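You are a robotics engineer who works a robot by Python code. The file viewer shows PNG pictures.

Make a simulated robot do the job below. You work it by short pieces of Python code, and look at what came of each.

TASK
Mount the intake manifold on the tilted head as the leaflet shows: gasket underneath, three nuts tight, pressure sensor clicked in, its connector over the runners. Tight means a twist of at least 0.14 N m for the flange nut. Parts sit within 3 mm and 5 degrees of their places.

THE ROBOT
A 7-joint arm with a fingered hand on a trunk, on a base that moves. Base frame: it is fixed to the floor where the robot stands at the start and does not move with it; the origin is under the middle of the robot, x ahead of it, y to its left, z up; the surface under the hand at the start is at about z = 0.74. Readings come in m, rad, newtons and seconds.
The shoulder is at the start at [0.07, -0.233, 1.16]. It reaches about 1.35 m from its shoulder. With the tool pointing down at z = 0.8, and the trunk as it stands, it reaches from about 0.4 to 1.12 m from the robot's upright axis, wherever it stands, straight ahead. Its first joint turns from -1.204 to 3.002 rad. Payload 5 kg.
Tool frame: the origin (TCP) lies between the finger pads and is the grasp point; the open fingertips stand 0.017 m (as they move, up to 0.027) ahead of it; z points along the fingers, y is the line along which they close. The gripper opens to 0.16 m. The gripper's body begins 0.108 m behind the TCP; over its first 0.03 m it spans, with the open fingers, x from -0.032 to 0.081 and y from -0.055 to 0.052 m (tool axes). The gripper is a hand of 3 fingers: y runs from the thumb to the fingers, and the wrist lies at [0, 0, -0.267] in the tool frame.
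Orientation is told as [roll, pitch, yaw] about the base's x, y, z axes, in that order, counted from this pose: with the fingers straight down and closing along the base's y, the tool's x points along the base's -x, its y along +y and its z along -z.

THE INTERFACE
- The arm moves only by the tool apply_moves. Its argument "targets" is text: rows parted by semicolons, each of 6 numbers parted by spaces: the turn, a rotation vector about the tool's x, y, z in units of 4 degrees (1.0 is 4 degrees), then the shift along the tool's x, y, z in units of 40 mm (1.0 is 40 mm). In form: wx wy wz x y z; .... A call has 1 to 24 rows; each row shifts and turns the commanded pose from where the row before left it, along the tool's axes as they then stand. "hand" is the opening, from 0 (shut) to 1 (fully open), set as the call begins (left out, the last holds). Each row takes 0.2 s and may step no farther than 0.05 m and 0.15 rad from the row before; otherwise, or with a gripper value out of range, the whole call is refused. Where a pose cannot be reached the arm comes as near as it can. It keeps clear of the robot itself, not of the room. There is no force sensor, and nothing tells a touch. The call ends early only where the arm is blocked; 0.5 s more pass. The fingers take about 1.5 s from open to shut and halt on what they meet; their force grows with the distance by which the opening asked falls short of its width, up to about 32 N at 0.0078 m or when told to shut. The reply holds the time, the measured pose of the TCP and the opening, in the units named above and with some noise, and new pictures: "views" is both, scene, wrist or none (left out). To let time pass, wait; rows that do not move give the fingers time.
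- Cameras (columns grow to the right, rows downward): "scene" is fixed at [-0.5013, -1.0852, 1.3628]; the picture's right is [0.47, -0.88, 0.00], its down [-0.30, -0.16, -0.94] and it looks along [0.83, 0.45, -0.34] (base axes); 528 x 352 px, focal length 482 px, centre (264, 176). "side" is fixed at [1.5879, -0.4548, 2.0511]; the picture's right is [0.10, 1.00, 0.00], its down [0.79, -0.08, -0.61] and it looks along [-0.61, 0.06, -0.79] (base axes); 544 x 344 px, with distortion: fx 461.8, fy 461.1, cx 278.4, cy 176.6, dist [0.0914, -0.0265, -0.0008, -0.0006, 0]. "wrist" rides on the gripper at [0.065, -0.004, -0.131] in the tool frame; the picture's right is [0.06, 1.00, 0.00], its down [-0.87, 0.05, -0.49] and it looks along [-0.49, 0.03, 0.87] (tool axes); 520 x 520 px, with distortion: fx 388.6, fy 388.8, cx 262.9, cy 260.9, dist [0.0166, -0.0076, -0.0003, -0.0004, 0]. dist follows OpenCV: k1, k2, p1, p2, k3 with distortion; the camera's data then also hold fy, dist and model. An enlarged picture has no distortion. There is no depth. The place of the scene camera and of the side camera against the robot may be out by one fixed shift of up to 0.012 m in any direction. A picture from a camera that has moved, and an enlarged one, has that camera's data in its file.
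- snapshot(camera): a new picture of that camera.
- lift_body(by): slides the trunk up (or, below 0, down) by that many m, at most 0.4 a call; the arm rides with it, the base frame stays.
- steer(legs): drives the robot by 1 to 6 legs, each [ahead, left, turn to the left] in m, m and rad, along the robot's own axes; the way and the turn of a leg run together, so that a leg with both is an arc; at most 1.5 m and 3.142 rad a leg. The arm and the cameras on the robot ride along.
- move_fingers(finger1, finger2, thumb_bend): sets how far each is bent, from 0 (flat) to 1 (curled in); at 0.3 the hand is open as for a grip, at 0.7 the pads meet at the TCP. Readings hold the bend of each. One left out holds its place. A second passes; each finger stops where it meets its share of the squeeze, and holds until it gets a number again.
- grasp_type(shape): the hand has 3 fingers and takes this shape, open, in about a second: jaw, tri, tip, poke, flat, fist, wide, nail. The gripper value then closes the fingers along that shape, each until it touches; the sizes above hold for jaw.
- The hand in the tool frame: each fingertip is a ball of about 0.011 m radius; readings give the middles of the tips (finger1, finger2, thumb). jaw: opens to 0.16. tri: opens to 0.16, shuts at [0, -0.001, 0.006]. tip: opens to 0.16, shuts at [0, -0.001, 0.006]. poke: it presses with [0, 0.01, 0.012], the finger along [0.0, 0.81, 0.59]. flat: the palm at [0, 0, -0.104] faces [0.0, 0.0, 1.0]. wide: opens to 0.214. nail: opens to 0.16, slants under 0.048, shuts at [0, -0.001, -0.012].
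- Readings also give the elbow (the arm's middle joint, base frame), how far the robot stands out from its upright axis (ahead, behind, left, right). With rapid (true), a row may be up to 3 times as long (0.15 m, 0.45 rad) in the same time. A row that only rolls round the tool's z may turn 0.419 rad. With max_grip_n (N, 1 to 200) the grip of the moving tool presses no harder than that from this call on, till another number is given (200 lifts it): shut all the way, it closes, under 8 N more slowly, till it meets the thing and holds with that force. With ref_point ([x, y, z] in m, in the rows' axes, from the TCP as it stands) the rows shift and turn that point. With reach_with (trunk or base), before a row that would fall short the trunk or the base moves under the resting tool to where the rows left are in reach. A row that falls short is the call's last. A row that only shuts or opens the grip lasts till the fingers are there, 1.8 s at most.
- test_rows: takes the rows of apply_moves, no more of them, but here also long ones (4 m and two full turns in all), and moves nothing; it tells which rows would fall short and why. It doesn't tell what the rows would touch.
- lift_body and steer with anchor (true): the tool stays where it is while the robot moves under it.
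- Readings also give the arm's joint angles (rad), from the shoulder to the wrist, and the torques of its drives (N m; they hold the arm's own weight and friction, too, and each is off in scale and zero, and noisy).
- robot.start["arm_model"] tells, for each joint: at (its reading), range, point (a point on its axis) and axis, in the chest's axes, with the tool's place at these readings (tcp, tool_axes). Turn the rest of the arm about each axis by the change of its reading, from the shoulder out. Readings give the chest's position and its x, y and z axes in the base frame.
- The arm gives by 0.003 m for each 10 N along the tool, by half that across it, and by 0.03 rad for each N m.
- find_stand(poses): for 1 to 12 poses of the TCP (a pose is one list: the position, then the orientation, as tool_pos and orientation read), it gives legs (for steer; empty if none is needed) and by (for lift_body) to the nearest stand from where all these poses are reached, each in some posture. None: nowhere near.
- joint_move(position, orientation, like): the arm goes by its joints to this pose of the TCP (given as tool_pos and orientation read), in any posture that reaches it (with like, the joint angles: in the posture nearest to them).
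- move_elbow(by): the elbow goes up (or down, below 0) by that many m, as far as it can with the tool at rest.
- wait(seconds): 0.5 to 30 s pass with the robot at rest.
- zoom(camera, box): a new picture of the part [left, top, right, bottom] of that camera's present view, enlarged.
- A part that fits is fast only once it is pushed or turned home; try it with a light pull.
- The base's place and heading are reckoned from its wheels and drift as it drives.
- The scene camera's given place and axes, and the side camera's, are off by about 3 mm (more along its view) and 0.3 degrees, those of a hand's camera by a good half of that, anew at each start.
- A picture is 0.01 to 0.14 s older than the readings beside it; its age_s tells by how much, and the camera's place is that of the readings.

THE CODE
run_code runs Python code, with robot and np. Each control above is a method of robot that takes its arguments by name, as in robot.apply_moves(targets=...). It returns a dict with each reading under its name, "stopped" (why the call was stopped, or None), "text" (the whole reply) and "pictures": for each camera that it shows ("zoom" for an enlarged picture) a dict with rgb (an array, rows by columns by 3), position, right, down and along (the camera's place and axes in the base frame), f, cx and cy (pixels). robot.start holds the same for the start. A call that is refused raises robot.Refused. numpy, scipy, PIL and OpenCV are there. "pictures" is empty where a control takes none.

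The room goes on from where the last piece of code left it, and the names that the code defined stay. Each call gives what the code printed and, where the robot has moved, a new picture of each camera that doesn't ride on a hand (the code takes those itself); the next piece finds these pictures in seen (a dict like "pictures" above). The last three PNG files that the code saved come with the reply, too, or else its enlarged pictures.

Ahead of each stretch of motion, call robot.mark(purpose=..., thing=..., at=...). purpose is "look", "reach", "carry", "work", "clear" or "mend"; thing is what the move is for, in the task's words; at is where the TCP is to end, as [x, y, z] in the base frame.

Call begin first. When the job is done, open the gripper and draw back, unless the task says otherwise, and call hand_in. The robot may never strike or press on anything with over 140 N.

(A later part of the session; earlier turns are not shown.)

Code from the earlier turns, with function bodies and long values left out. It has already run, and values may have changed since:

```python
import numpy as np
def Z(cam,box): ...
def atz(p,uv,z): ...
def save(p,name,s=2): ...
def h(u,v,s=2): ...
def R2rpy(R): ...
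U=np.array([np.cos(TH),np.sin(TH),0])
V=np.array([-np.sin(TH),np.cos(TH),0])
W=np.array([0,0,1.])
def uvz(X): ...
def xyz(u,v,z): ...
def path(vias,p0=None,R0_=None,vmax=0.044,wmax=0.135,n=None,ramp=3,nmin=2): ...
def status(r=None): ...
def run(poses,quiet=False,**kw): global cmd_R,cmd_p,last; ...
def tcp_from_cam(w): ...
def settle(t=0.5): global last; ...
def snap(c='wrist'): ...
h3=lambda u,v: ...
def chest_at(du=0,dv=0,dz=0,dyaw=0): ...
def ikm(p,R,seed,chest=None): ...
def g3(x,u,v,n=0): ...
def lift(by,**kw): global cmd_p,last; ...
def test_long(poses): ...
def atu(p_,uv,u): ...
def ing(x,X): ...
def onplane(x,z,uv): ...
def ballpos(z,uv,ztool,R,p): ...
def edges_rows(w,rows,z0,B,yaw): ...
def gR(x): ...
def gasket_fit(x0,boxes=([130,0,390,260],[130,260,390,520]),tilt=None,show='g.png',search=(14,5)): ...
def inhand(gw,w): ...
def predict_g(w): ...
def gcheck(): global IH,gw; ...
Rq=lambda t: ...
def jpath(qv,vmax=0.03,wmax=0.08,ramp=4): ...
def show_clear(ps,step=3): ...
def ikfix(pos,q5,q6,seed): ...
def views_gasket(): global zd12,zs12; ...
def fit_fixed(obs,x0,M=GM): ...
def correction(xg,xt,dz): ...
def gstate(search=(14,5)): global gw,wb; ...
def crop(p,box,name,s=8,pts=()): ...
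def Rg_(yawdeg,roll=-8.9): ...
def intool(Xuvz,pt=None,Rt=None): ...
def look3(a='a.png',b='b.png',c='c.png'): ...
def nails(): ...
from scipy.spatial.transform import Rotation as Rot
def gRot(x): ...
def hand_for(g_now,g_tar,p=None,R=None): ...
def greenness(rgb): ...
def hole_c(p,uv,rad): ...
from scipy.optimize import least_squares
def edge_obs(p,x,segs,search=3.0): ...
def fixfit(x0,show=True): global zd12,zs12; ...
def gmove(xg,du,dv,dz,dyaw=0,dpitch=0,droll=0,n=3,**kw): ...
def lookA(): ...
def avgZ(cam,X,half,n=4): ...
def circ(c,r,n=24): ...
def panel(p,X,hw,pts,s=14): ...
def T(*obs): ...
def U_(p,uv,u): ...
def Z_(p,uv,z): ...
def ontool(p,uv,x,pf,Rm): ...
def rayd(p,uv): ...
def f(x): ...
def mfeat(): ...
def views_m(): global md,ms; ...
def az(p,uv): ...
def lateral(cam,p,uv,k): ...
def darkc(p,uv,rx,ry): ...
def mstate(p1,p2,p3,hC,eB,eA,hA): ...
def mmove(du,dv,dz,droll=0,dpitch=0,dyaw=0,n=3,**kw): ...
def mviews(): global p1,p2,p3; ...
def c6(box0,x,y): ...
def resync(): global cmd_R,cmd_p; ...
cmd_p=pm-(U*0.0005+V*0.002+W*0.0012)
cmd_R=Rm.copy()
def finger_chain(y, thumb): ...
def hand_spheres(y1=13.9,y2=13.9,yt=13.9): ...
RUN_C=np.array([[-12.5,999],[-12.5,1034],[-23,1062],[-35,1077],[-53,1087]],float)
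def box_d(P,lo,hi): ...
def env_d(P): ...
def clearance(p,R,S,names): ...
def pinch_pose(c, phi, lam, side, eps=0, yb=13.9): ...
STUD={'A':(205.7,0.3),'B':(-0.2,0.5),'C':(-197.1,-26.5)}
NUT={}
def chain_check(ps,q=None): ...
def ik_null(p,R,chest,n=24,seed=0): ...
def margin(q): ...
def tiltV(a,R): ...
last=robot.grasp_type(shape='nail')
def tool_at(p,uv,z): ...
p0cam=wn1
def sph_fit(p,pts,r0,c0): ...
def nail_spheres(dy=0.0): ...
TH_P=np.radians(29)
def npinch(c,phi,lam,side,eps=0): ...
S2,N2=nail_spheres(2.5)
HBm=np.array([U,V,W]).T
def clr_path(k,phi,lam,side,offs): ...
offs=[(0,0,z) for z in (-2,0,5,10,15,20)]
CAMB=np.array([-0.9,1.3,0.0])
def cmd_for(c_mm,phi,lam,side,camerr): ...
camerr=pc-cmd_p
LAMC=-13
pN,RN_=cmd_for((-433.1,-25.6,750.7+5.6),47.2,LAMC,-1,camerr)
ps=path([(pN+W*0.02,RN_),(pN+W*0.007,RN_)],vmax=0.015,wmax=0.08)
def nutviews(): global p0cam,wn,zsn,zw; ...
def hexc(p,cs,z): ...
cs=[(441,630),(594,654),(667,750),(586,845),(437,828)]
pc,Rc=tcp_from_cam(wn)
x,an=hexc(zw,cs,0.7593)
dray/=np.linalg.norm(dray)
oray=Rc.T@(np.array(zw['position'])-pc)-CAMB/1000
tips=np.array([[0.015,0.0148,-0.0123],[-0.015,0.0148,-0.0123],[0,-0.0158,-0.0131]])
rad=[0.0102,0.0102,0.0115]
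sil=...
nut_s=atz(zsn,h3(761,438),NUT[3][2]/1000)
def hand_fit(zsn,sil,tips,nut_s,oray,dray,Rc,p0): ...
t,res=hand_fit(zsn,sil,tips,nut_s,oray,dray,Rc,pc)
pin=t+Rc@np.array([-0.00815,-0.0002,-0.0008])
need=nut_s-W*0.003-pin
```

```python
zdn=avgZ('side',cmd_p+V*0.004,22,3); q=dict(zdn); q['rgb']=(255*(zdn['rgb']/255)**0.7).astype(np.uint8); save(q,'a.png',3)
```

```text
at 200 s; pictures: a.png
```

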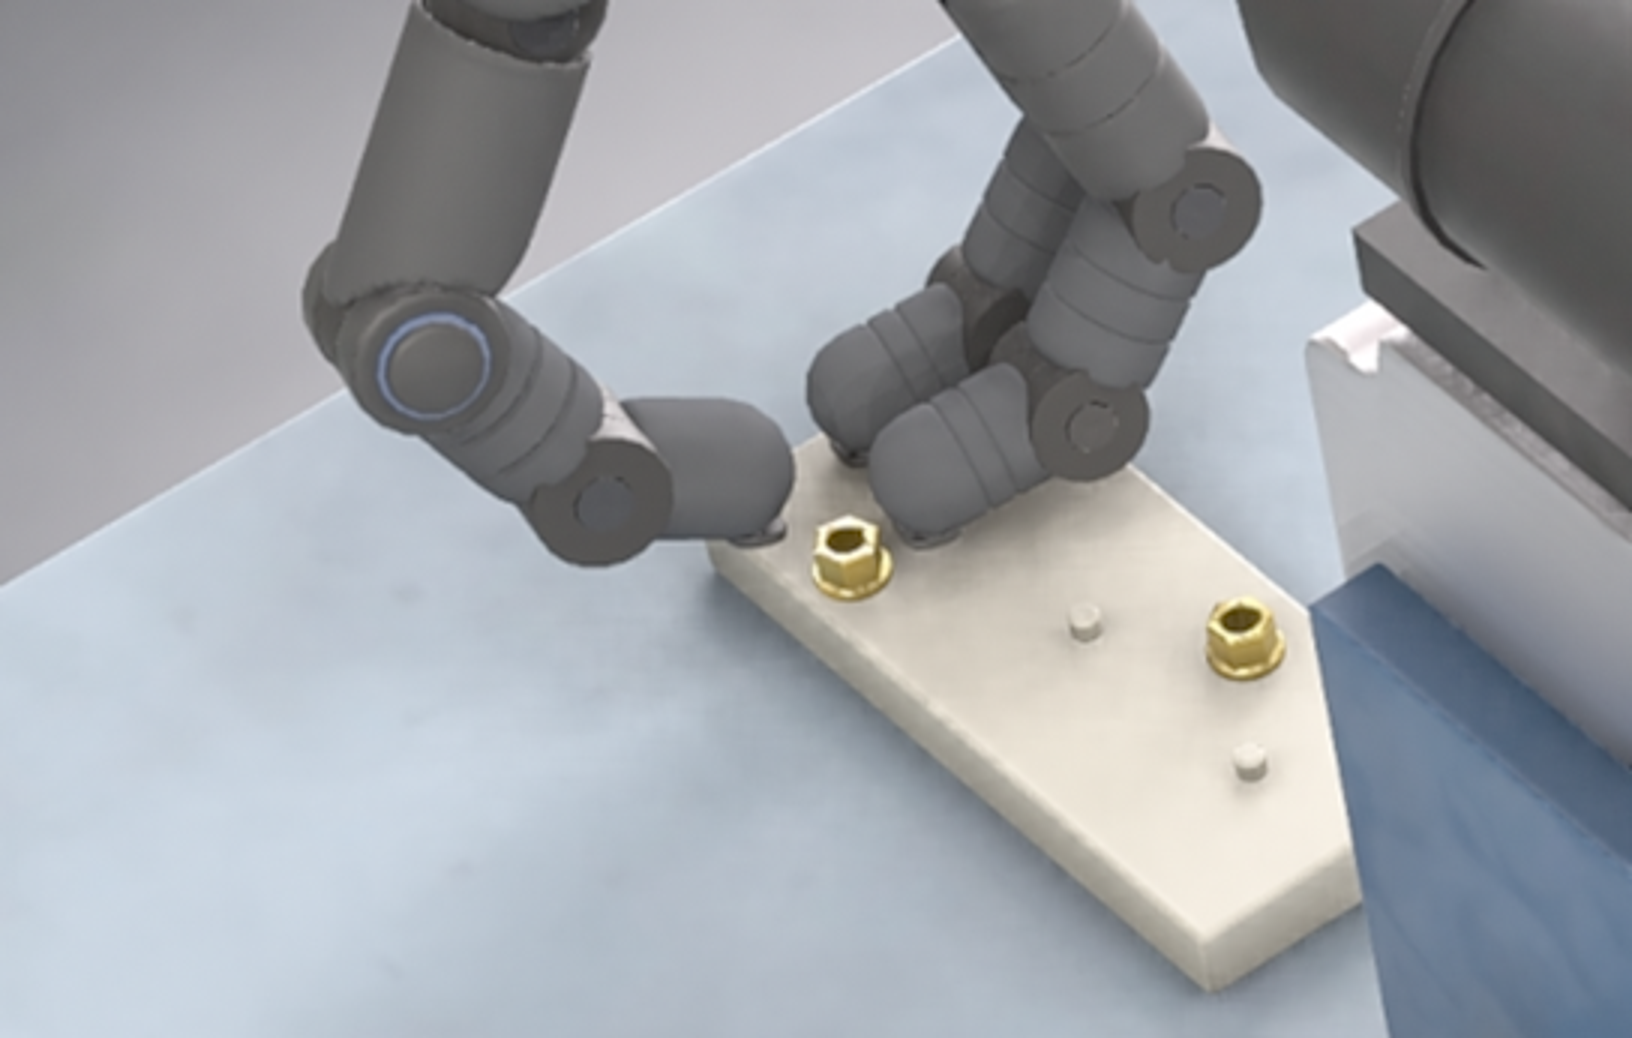

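```python
def hand_fit2(views,tips,oray,dray,Rc,nut0,wr=1.0):
    # views: (pic, silhouettes, nut pixel); unknown: hand position relative to the nut top
    def f(t):
        res=[]
        for p,sil,npx in views:
            o=np.array(p['position']); dn=rayd(p,h3(*npx)); dn=dn/np.linalg.norm(dn); N=o+dn*((nut0-o)@dn)
            for i,pts in sil.items():
                for c in pts:
                    d=rayd(p,h3(*c)); d=d/np.linalg.norm(d); res.append(np.linalg.norm(np.cross(N+t+Rc@tips[i]-o,d))-rad[i])
        v=Rc.T@(-t)-oray; res+=list(wr*(v-dray*(v@dray)))
        return np.array(res)*1000
    s=least_squares(f,[0,0,0.003],x_scale=1e-3); return s.x,np.round(s.fun,1)
sild={0:[(807,390),(820,352),(822,428),(850,329)],1:[(868,470),(882,430),(885,512),(910,409)],2:[(794,468),(778,422),(780,508),(735,400)]}
for wr in (0,1):
    t,res=hand_fit2([(zsn,sil,(761,438)),(zdn,sild,(846,540))],tips,oray,dray,Rc,xyz(*(NUT[3]/1000)),wr)
    pin=t+Rc@np.array([-0.00815,-0.0002,-0.0008]); need=-W*0.003-pin
    print(res,'\nnut top in tool',np.round(1000*Rc.T@(-t),1),'need',np.round(1000*HBm.T@need,1))
```

```text
[ 0.2  0.8 -0.3 -0.3  0.2  0.3  0.5  0.5  0.1  0.2 -0.1  0.1 -0.2 -0.5
  0.  -0.  -0.2 -0.3  0.1  0.1  0.1  0.7 -0.4  0.3 -0.   0.  -0. ] 
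nut top in tool [-10.7   0.1  -0.6] need [ 2.6 -0.3 -2.7]
[ 0.2  0.9 -0.3 -0.4  0.2  0.3  0.4  0.4  0.   0.3 -0.1  0.1 -0.2 -0.4
  0.  -0.  -0.2 -0.3  0.1  0.1  0.1  0.6 -0.5  0.3 -0.3  0.2 -0.2] 
nut top in tool [-10.6   0.1  -0.5] need [ 2.5 -0.3 -2.8]
at 200 s; pictures: none, as the robot has not moved
```

```python
r=run(path([(cmd_p+U*0.0025-V*0.0003-W*0.0028,cmd_R)],n=3)); settle(0.5)
nutviews()
zdn=avgZ('side',cmd_p+V*0.004,22,3); q=dict(zdn); q['rgb']=(255*(zdn['rgb']/255)**0.7).astype(np.uint8); save(q,'c.png',3)
```

```text
t 201.1 stopped None uvz [-0.4402 -0.0246  0.7582] rpy [ -6.3  -11.52  23.95] w 0.0084 | err mm [-0.23  2.38  0.78] deg [ 0.14 -0.12 -0.07]
   q [1.138, 1.651, -2.443, 1.876, -0.038, -0.283, -0.464] elbow [0.0406, -0.7941, 1.5171] trunk [-0.92, 0.02]
   tips [[0.0149, 0.0142, -0.0122], [-0.0152, 0.0149, -0.0122], [0.0001, -0.0161, -0.0133]] tau [3.27, 18.33, 5.83, 3.88, 1.04, 0.01, 0.14]
at 202 s; pictures: scene, side, a.png, b.png, c.png
```

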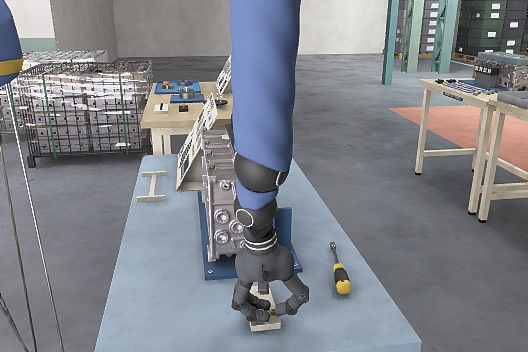

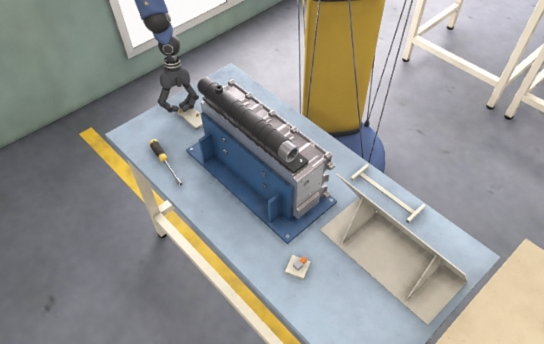

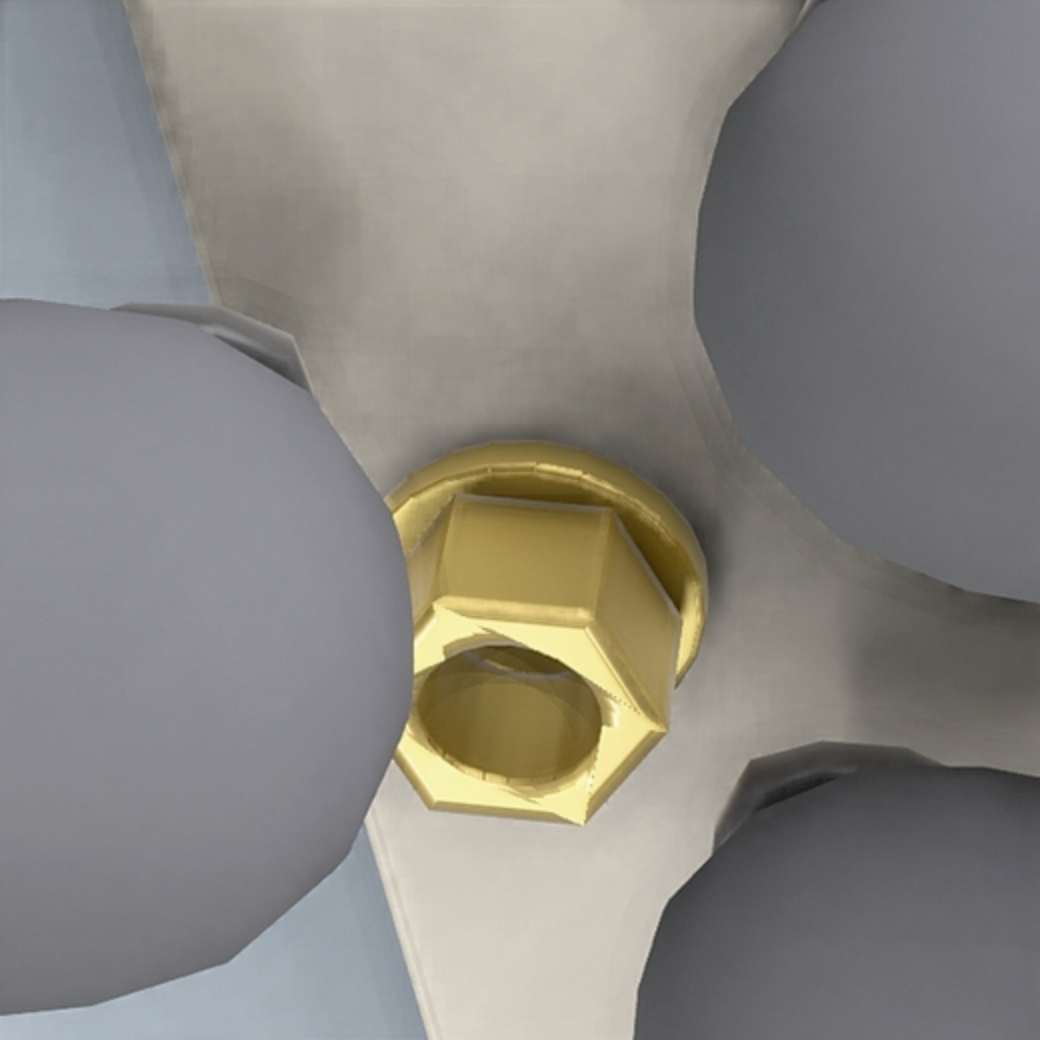

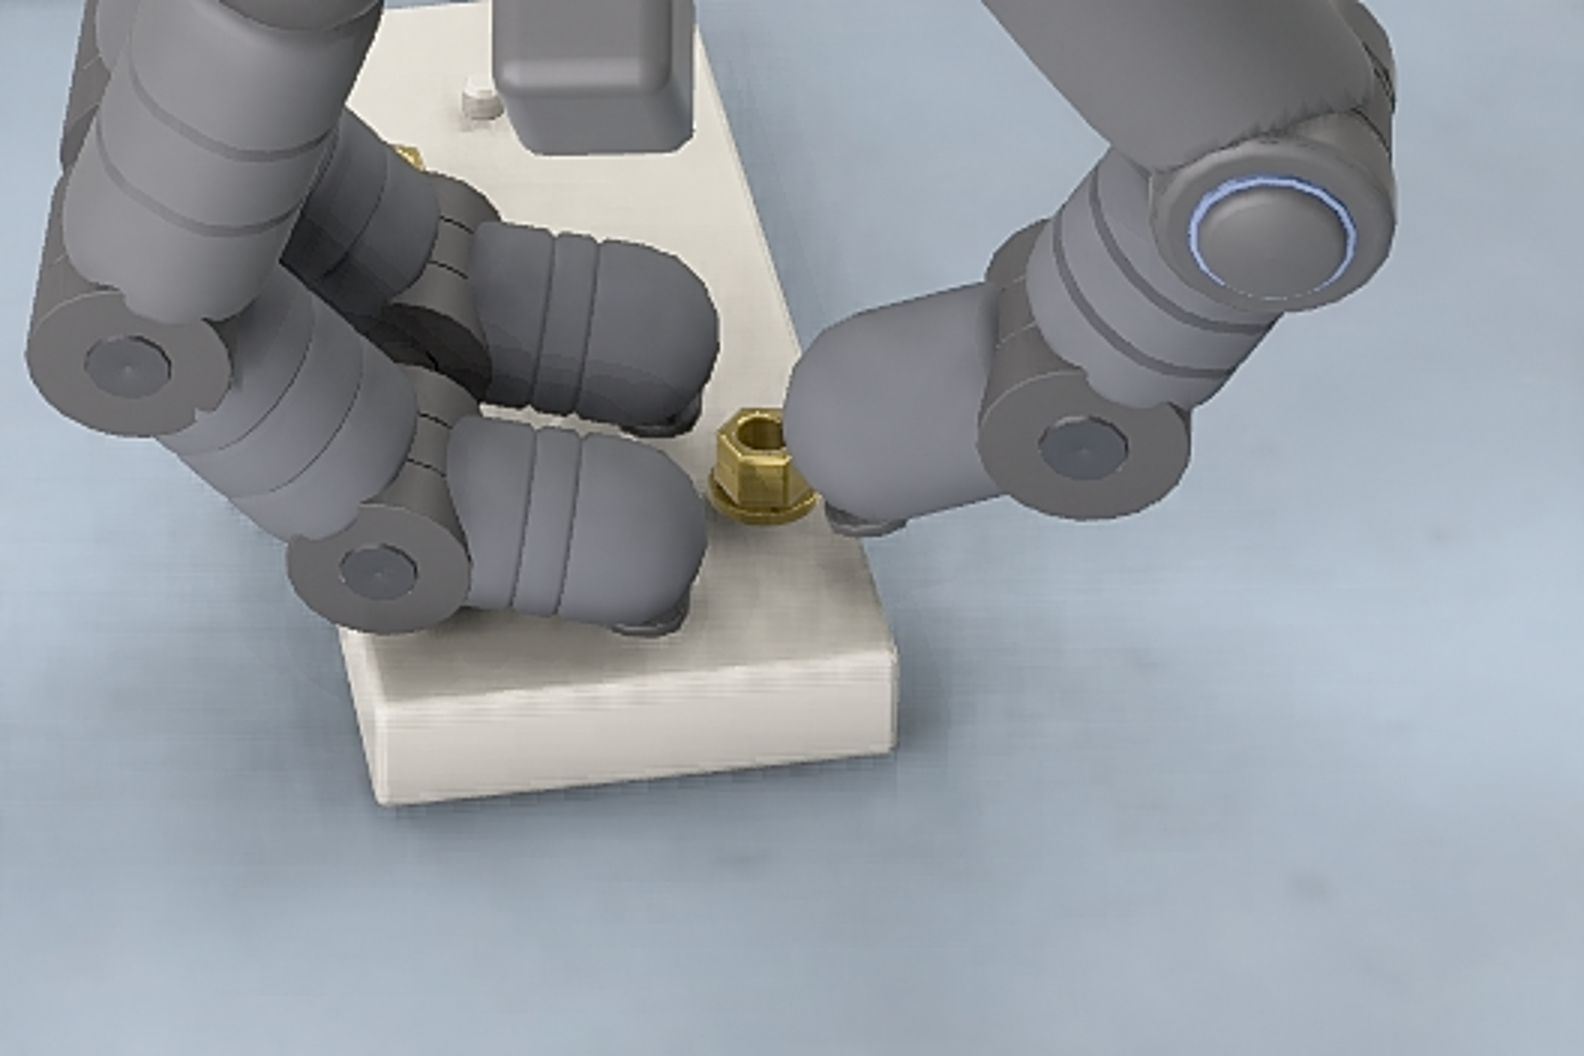

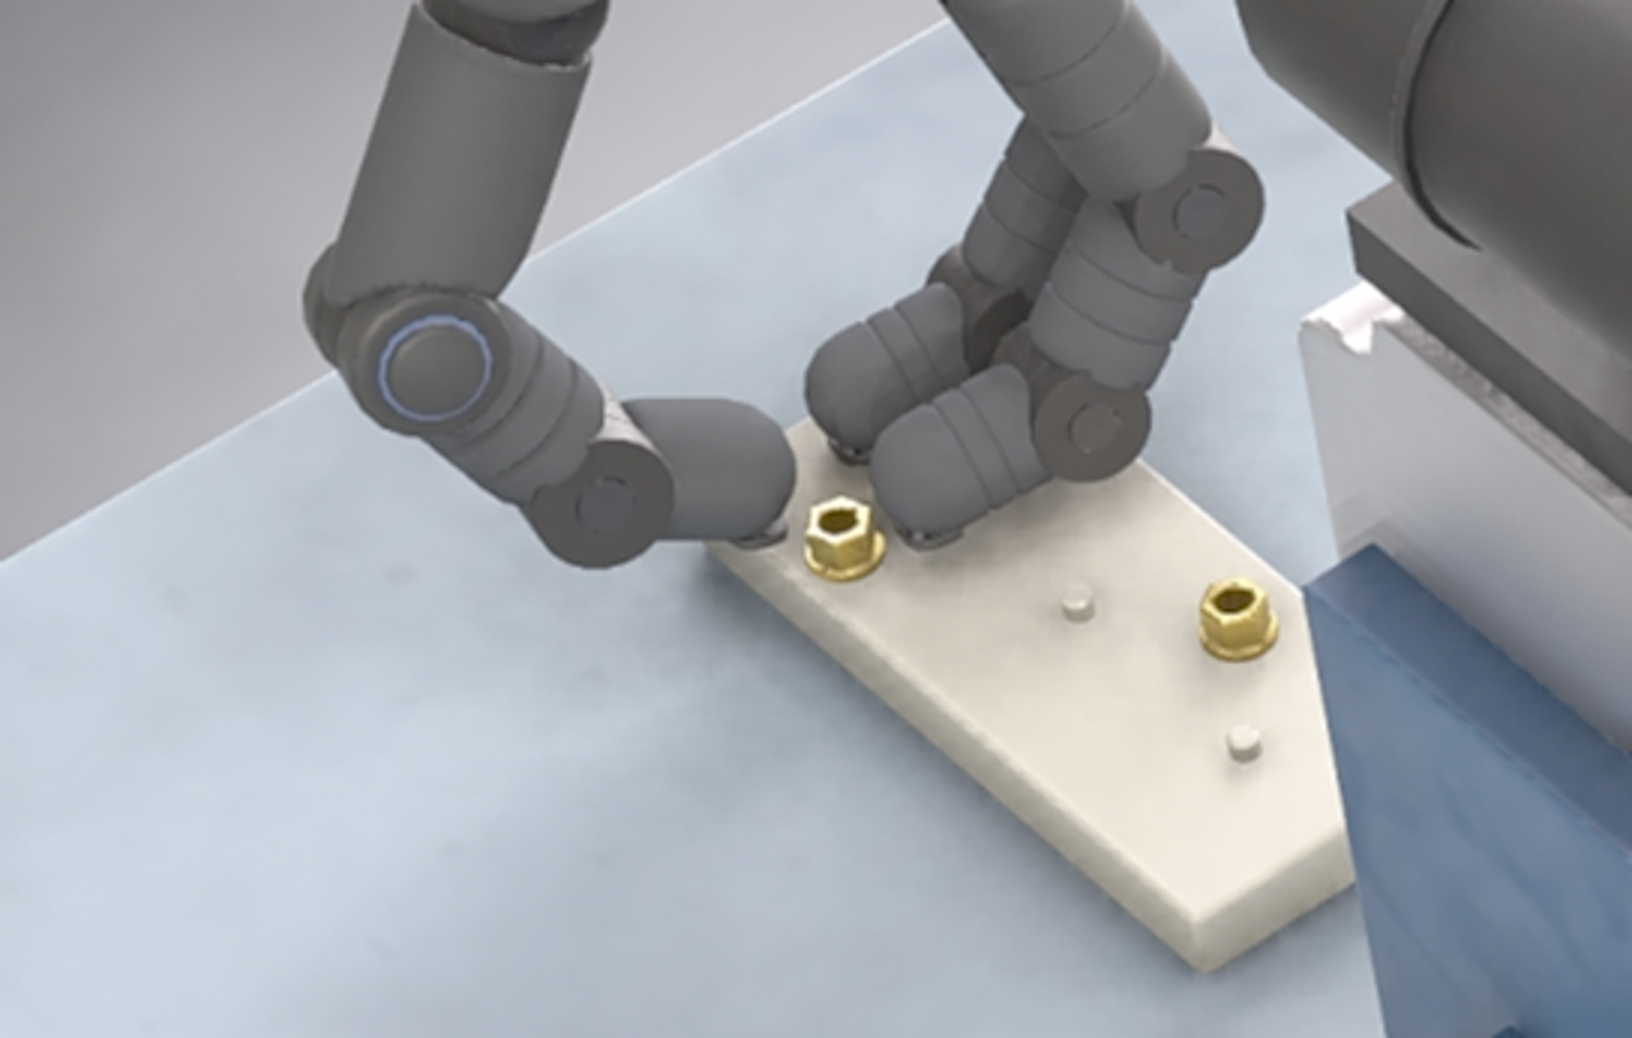

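```python
import time
nutviews(); status(); save(wn,'c.png',2)
```

```text
t 201.6 stopped None uvz [-0.4401 -0.0247  0.7582] rpy [ -6.3  -11.52  23.95] w 0.0084 | err mm [-0.21  2.24  0.78] deg [ 0.14 -0.12 -0.07]
   q [1.138, 1.651, -2.443, 1.874, -0.038, -0.283, -0.464] elbow [0.0406, -0.7941, 1.5171] trunk [-0.92, 0.02]
   tips [[0.0149, 0.0142, -0.0122], [-0.0152, 0.0149, -0.0122], [0.0001, -0.0161, -0.0133]] tau [3.85, 18.65, 5.59, 3.49, 1.13, -0.34, 0.12]
at 202 s; pictures: a.png, b.png, c.png
```

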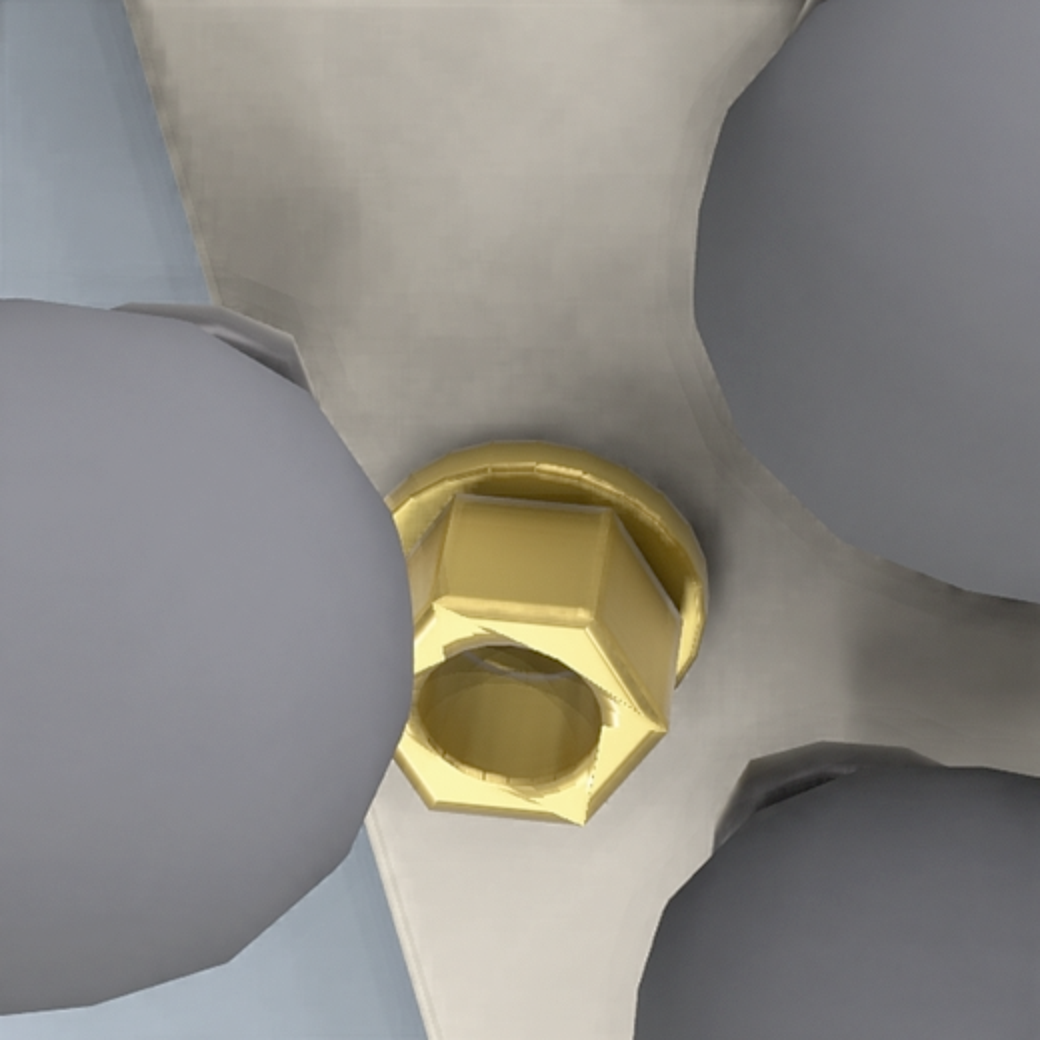

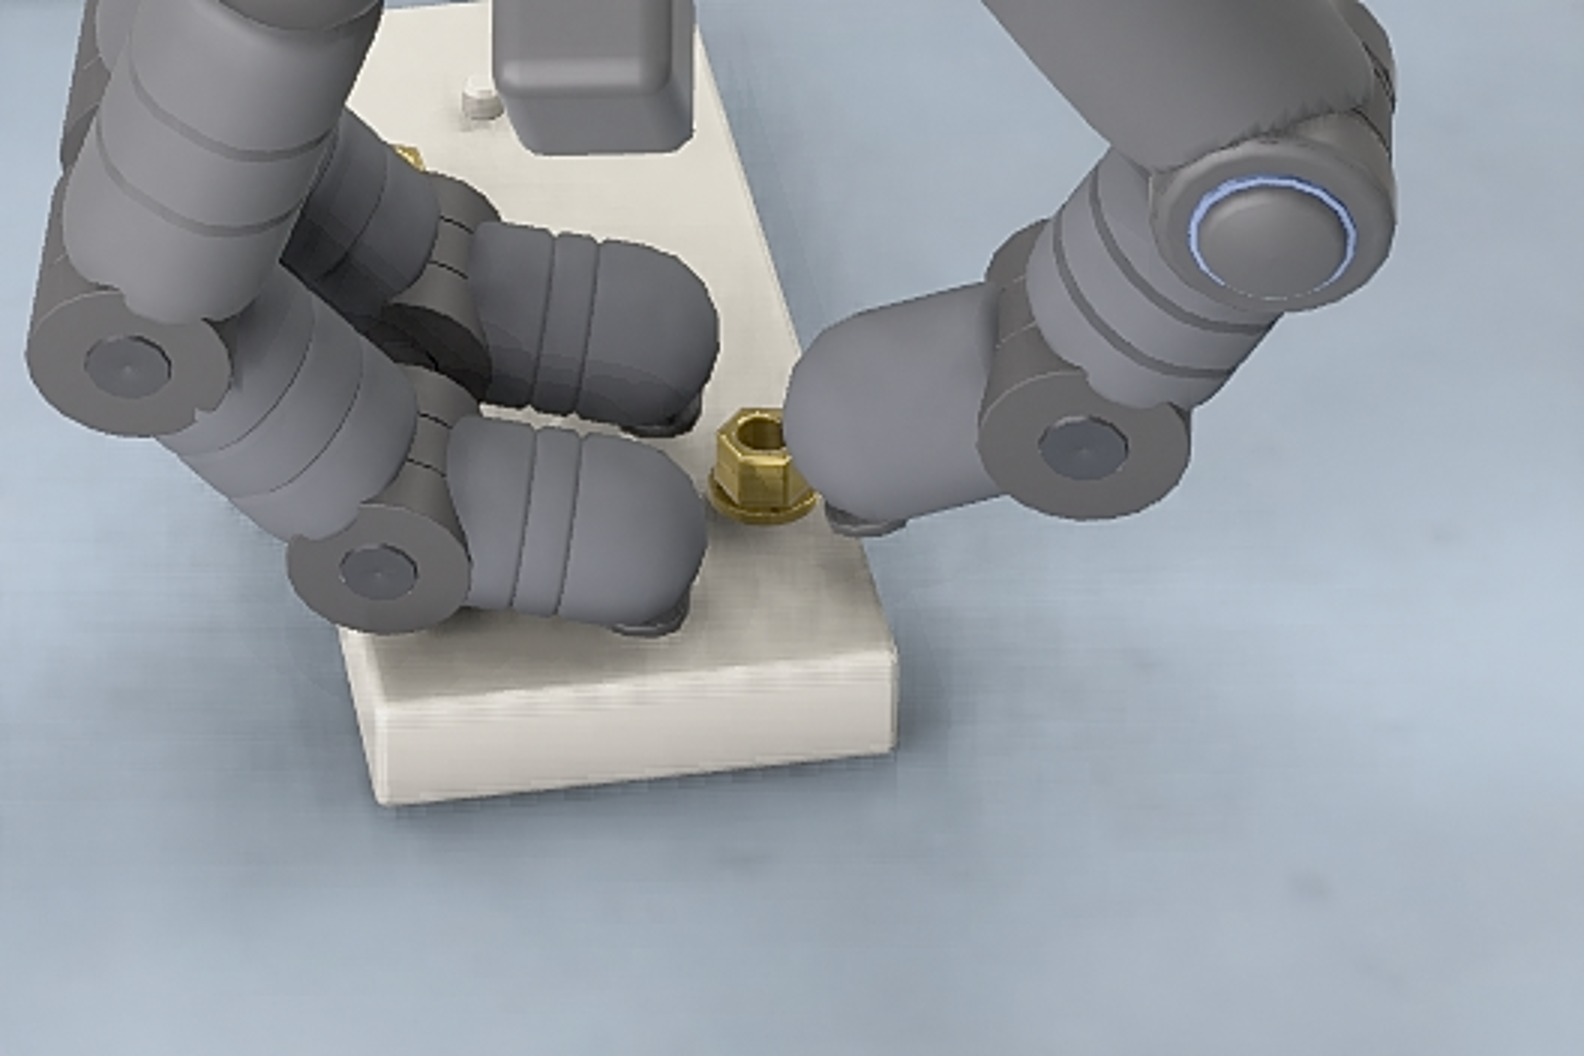

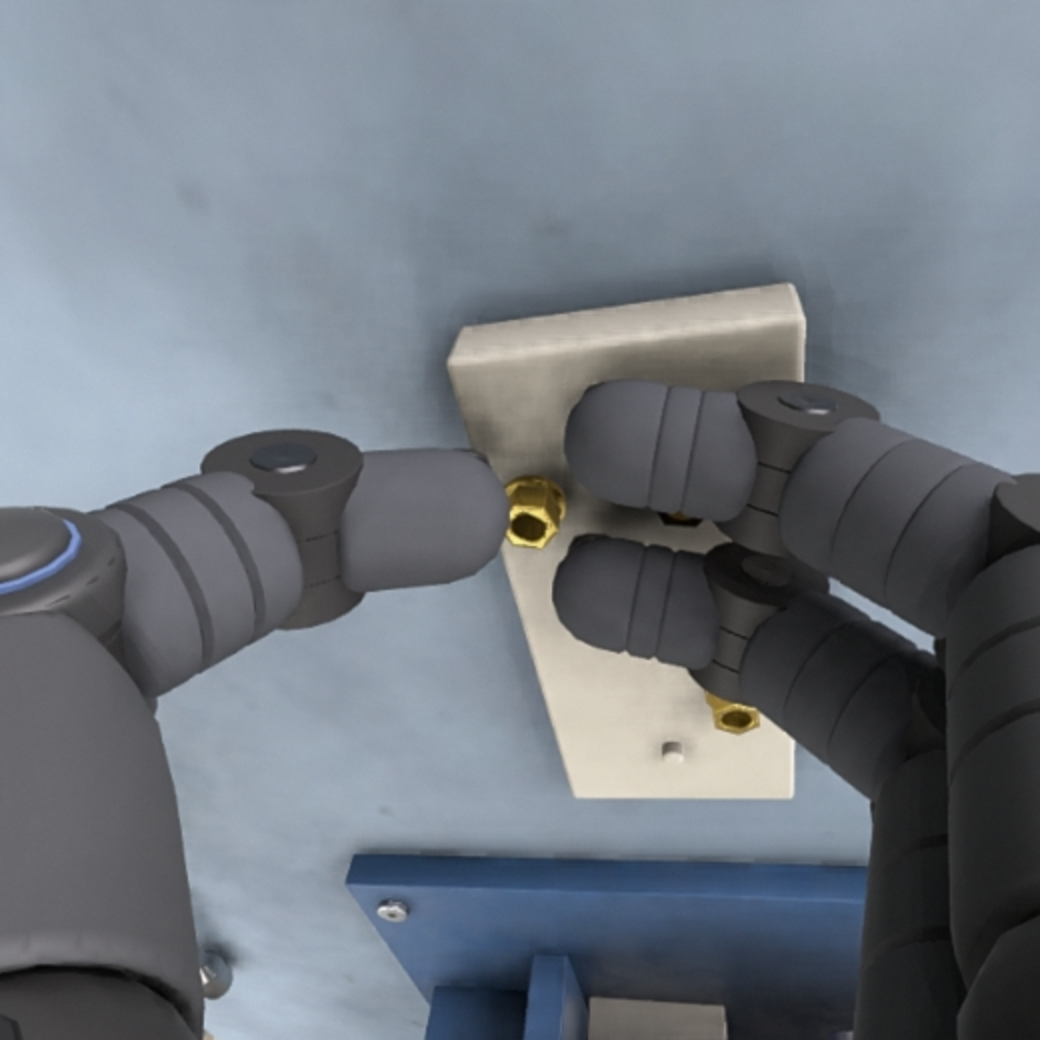

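```python
robot.mark(purpose='reach',thing='flange nut',at=[float(x) for x in cmd_p])
run([(cmd_p,cmd_R)],hand=0,max_grip_n=3)
settle(); status(); print(last['text']); nutviews()
```

```text
t 202.5 stopped None uvz [-0.4402 -0.0251  0.7578] rpy [ -6.42 -11.52  23.95] w 0.0019 | err mm [-0.23  1.88  0.38] deg [ 0.04 -0.17 -0.09]
   q [1.136, 1.651, -2.445, 1.874, -0.037, -0.284, -0.464] elbow [0.0406, -0.7941, 1.5171] trunk [-0.92, 0.02]
   tips [[0.0148, 0.0086, -0.013], [-0.0146, 0.0126, -0.0116], [-0.0005, -0.0135, -0.0128]] tau [1.38, 19.74, 6.11, 4.55, 1.15, -0.29, 0.1]
t 203.0 stopped None uvz [-0.4402 -0.0249  0.7582] rpy [ -6.42 -11.52  23.95] w 0.0001 | err mm [-0.25  2.02  0.78] deg [ 0.04 -0.17 -0.09]
   q [1.136, 1.651, -2.443, 1.876, -0.037, -0.284, -0.466] elbow [0.0406, -0.7941, 1.5171] trunk [-0.92, 0.02]
   tips [[0.0148, 0.0086, -0.013], [-0.0146, 0.0126, -0.0116], [-0.0005, -0.0135, -0.0128]] tau [4.59, 19.52, 5.2, 3.62, 1.15, -0.08, -0.13]
clock: 203.0
tool_pos: [0.2364, -0.7148, 0.7582]
orientation: [-0.112, -0.201, 0.418]
width: 0.0001
shape: nail
bend: [0.75, 0.73, 0.61]
fingertips: [[0.0148, 0.0086, -0.013], [-0.0146, 0.0126, -0.0116], [-0.0005, -0.0135, -0.0128]]
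joint angles: [1.136, 1.651, -2.443, 1.876, -0.037, -0.284, -0.466]
joint torques: [4.59, 19.52, 5.2, 3.62, 1.15, -0.08, -0.13]
elbow: [0.0406, -0.7941, 1.5171]
trunk travel left (down, up): [-0.92, 0.02]
robot x, y, heading: [0.0024, -0.0021, 0.004]
stands out: [0.28, 0.28, 0.28, 0.882]
chest position: [0.0003, -0.0109, 1.5322]
chest axes: [[1.0, 0.0, -0.0008], [0.0, 1.0, 0.0066], [0.0008, -0.0066, 1.0]]
at 203 s; pictures: scene, side, a.png, b.png
```

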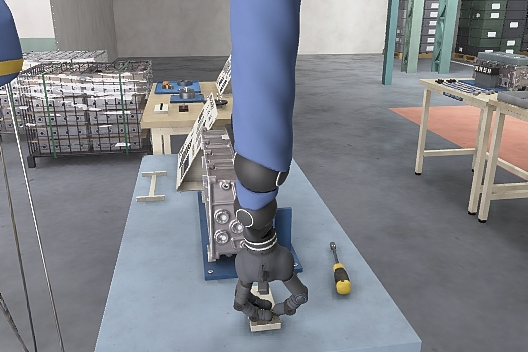

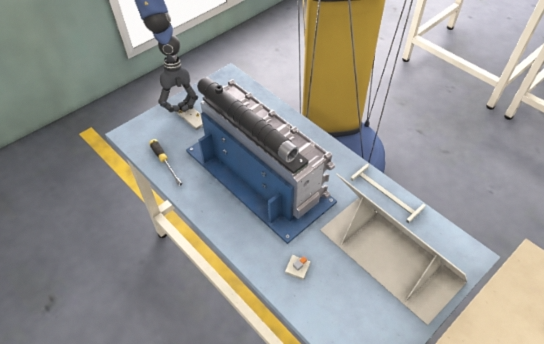

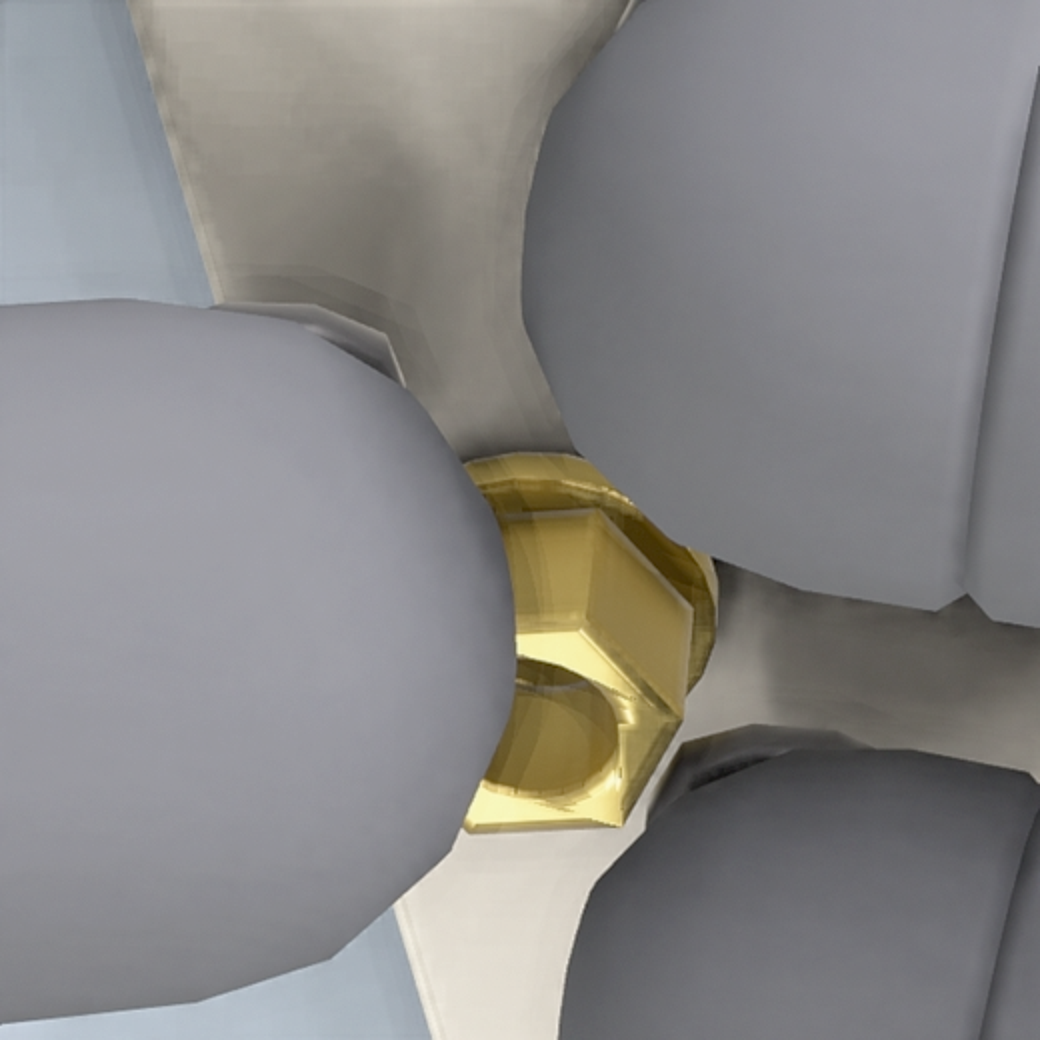

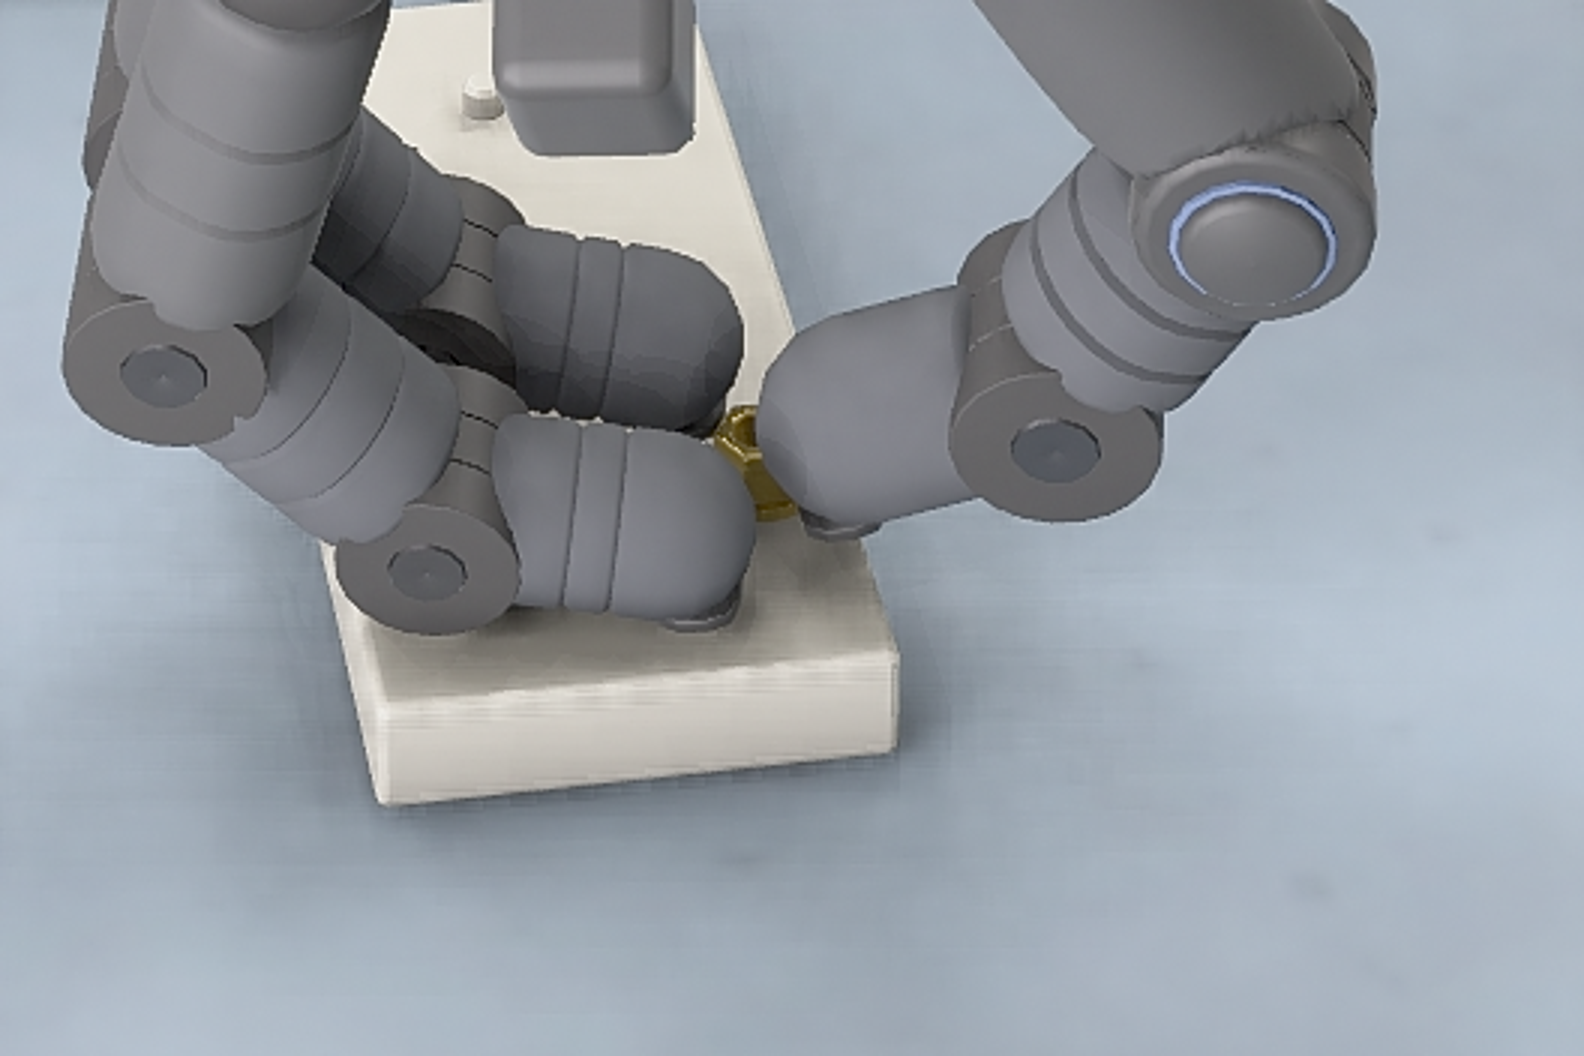

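```python
robot.mark(purpose='carry',thing='flange nut',at=[float(x) for x in cmd_p+W*0.012])
run([(cmd_p+W*0.002,cmd_R),(cmd_p+W*0.006,cmd_R),(cmd_p+W*0.011,cmd_R),(cmd_p+W*0.014,cmd_R)])
nutviews()
```

```text
t 204.1 stopped None uvz [-0.4398 -0.0231  0.7719] rpy [ -6.53 -11.34  24.06] w 0.0 | err mm [0.14 3.86 0.48] deg [-0.13 -0.06  0.  ]
   q [1.141, 1.688, -2.412, 1.902, -0.073, -0.288, -0.482] elbow [0.0206, -0.7925, 1.5227] trunk [-0.92, 0.02]
   tips [[0.0148, 0.0086, -0.013], [-0.0157, 0.0125, -0.0097], [-0.0005, -0.0135, -0.0128]] tau [3.04, 18.75, 7.09, 5.26, 1.09, 0.07, 0.2]
at 204 s; pictures: scene, side, a.png, b.png
```

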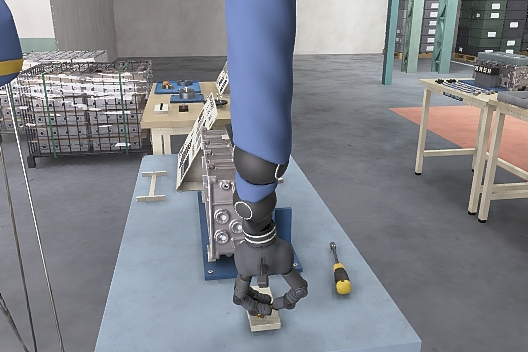

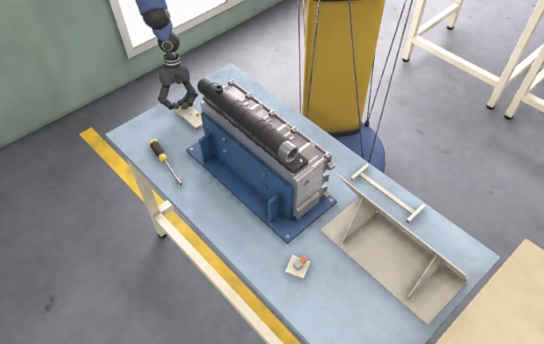

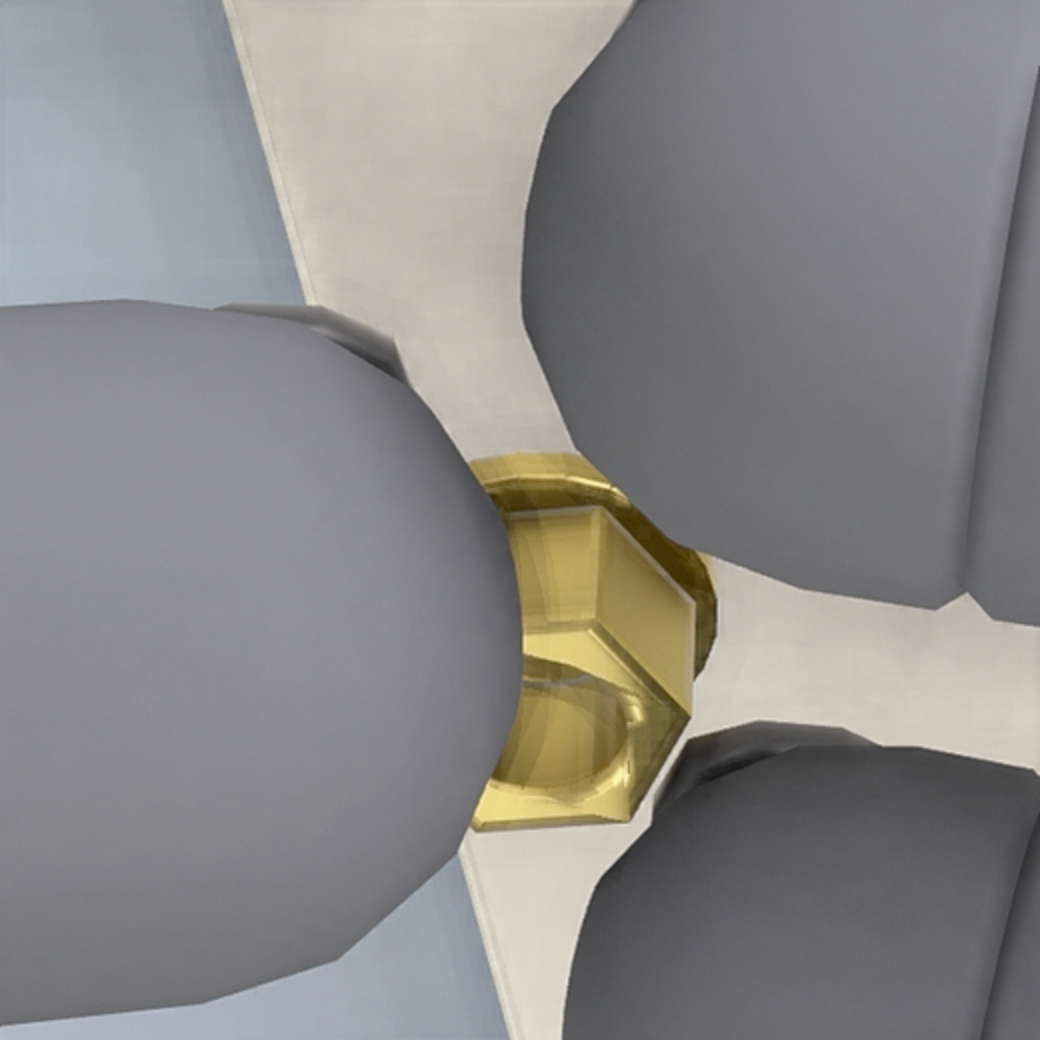

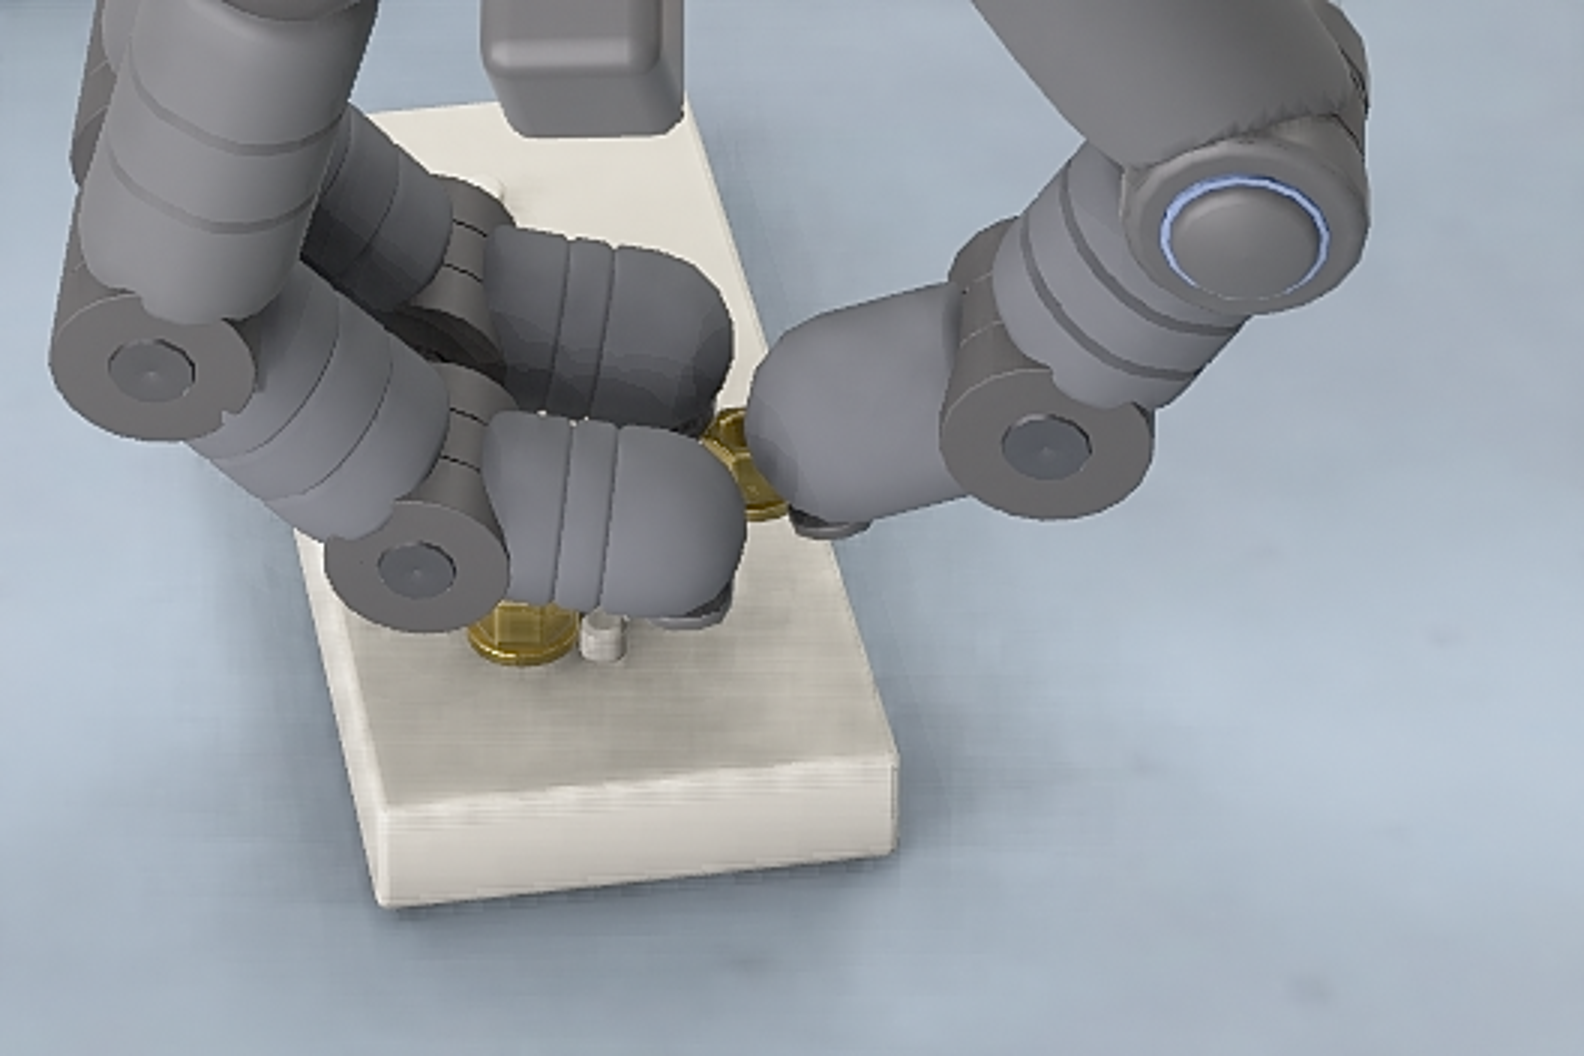

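```python
print(NUT, STUD, CAMB)
pC,RC=npinch((*STUD['C'],1012.4+14),79,-13,-1)
print(pC, np.degrees(R2rpy(HBm@RC)))
print(uvz(cmd_p), np.degrees(R2rpy(cmd_R)))
pp,RR=npinch((0,0,0),47.2,-13,-1); print(np.degrees(R2rpy(HBm@RR)))
```

```text
{1: array([-370.6,   14.9,  764.1]), 2: array([-440.5,    7.4,  763.6]), 3: array([-430.5,  -22.2,  763.9])} {'A': (205.7, 0.3), 'B': (-0.2, 0.5), 'C': (-197.1, -26.5)} [-0.9  1.3  0. ]
[-204.5545  -28.8979 1023.9952] [ -6.3864 -11.3468  55.8351]
[-0.4399 -0.0269  0.7714] [ -6.3864 -11.3468  24.0351]
[ -6.3864 -11.3468  24.0351]
at 204 s; pictures: none, as the robot has not moved
```

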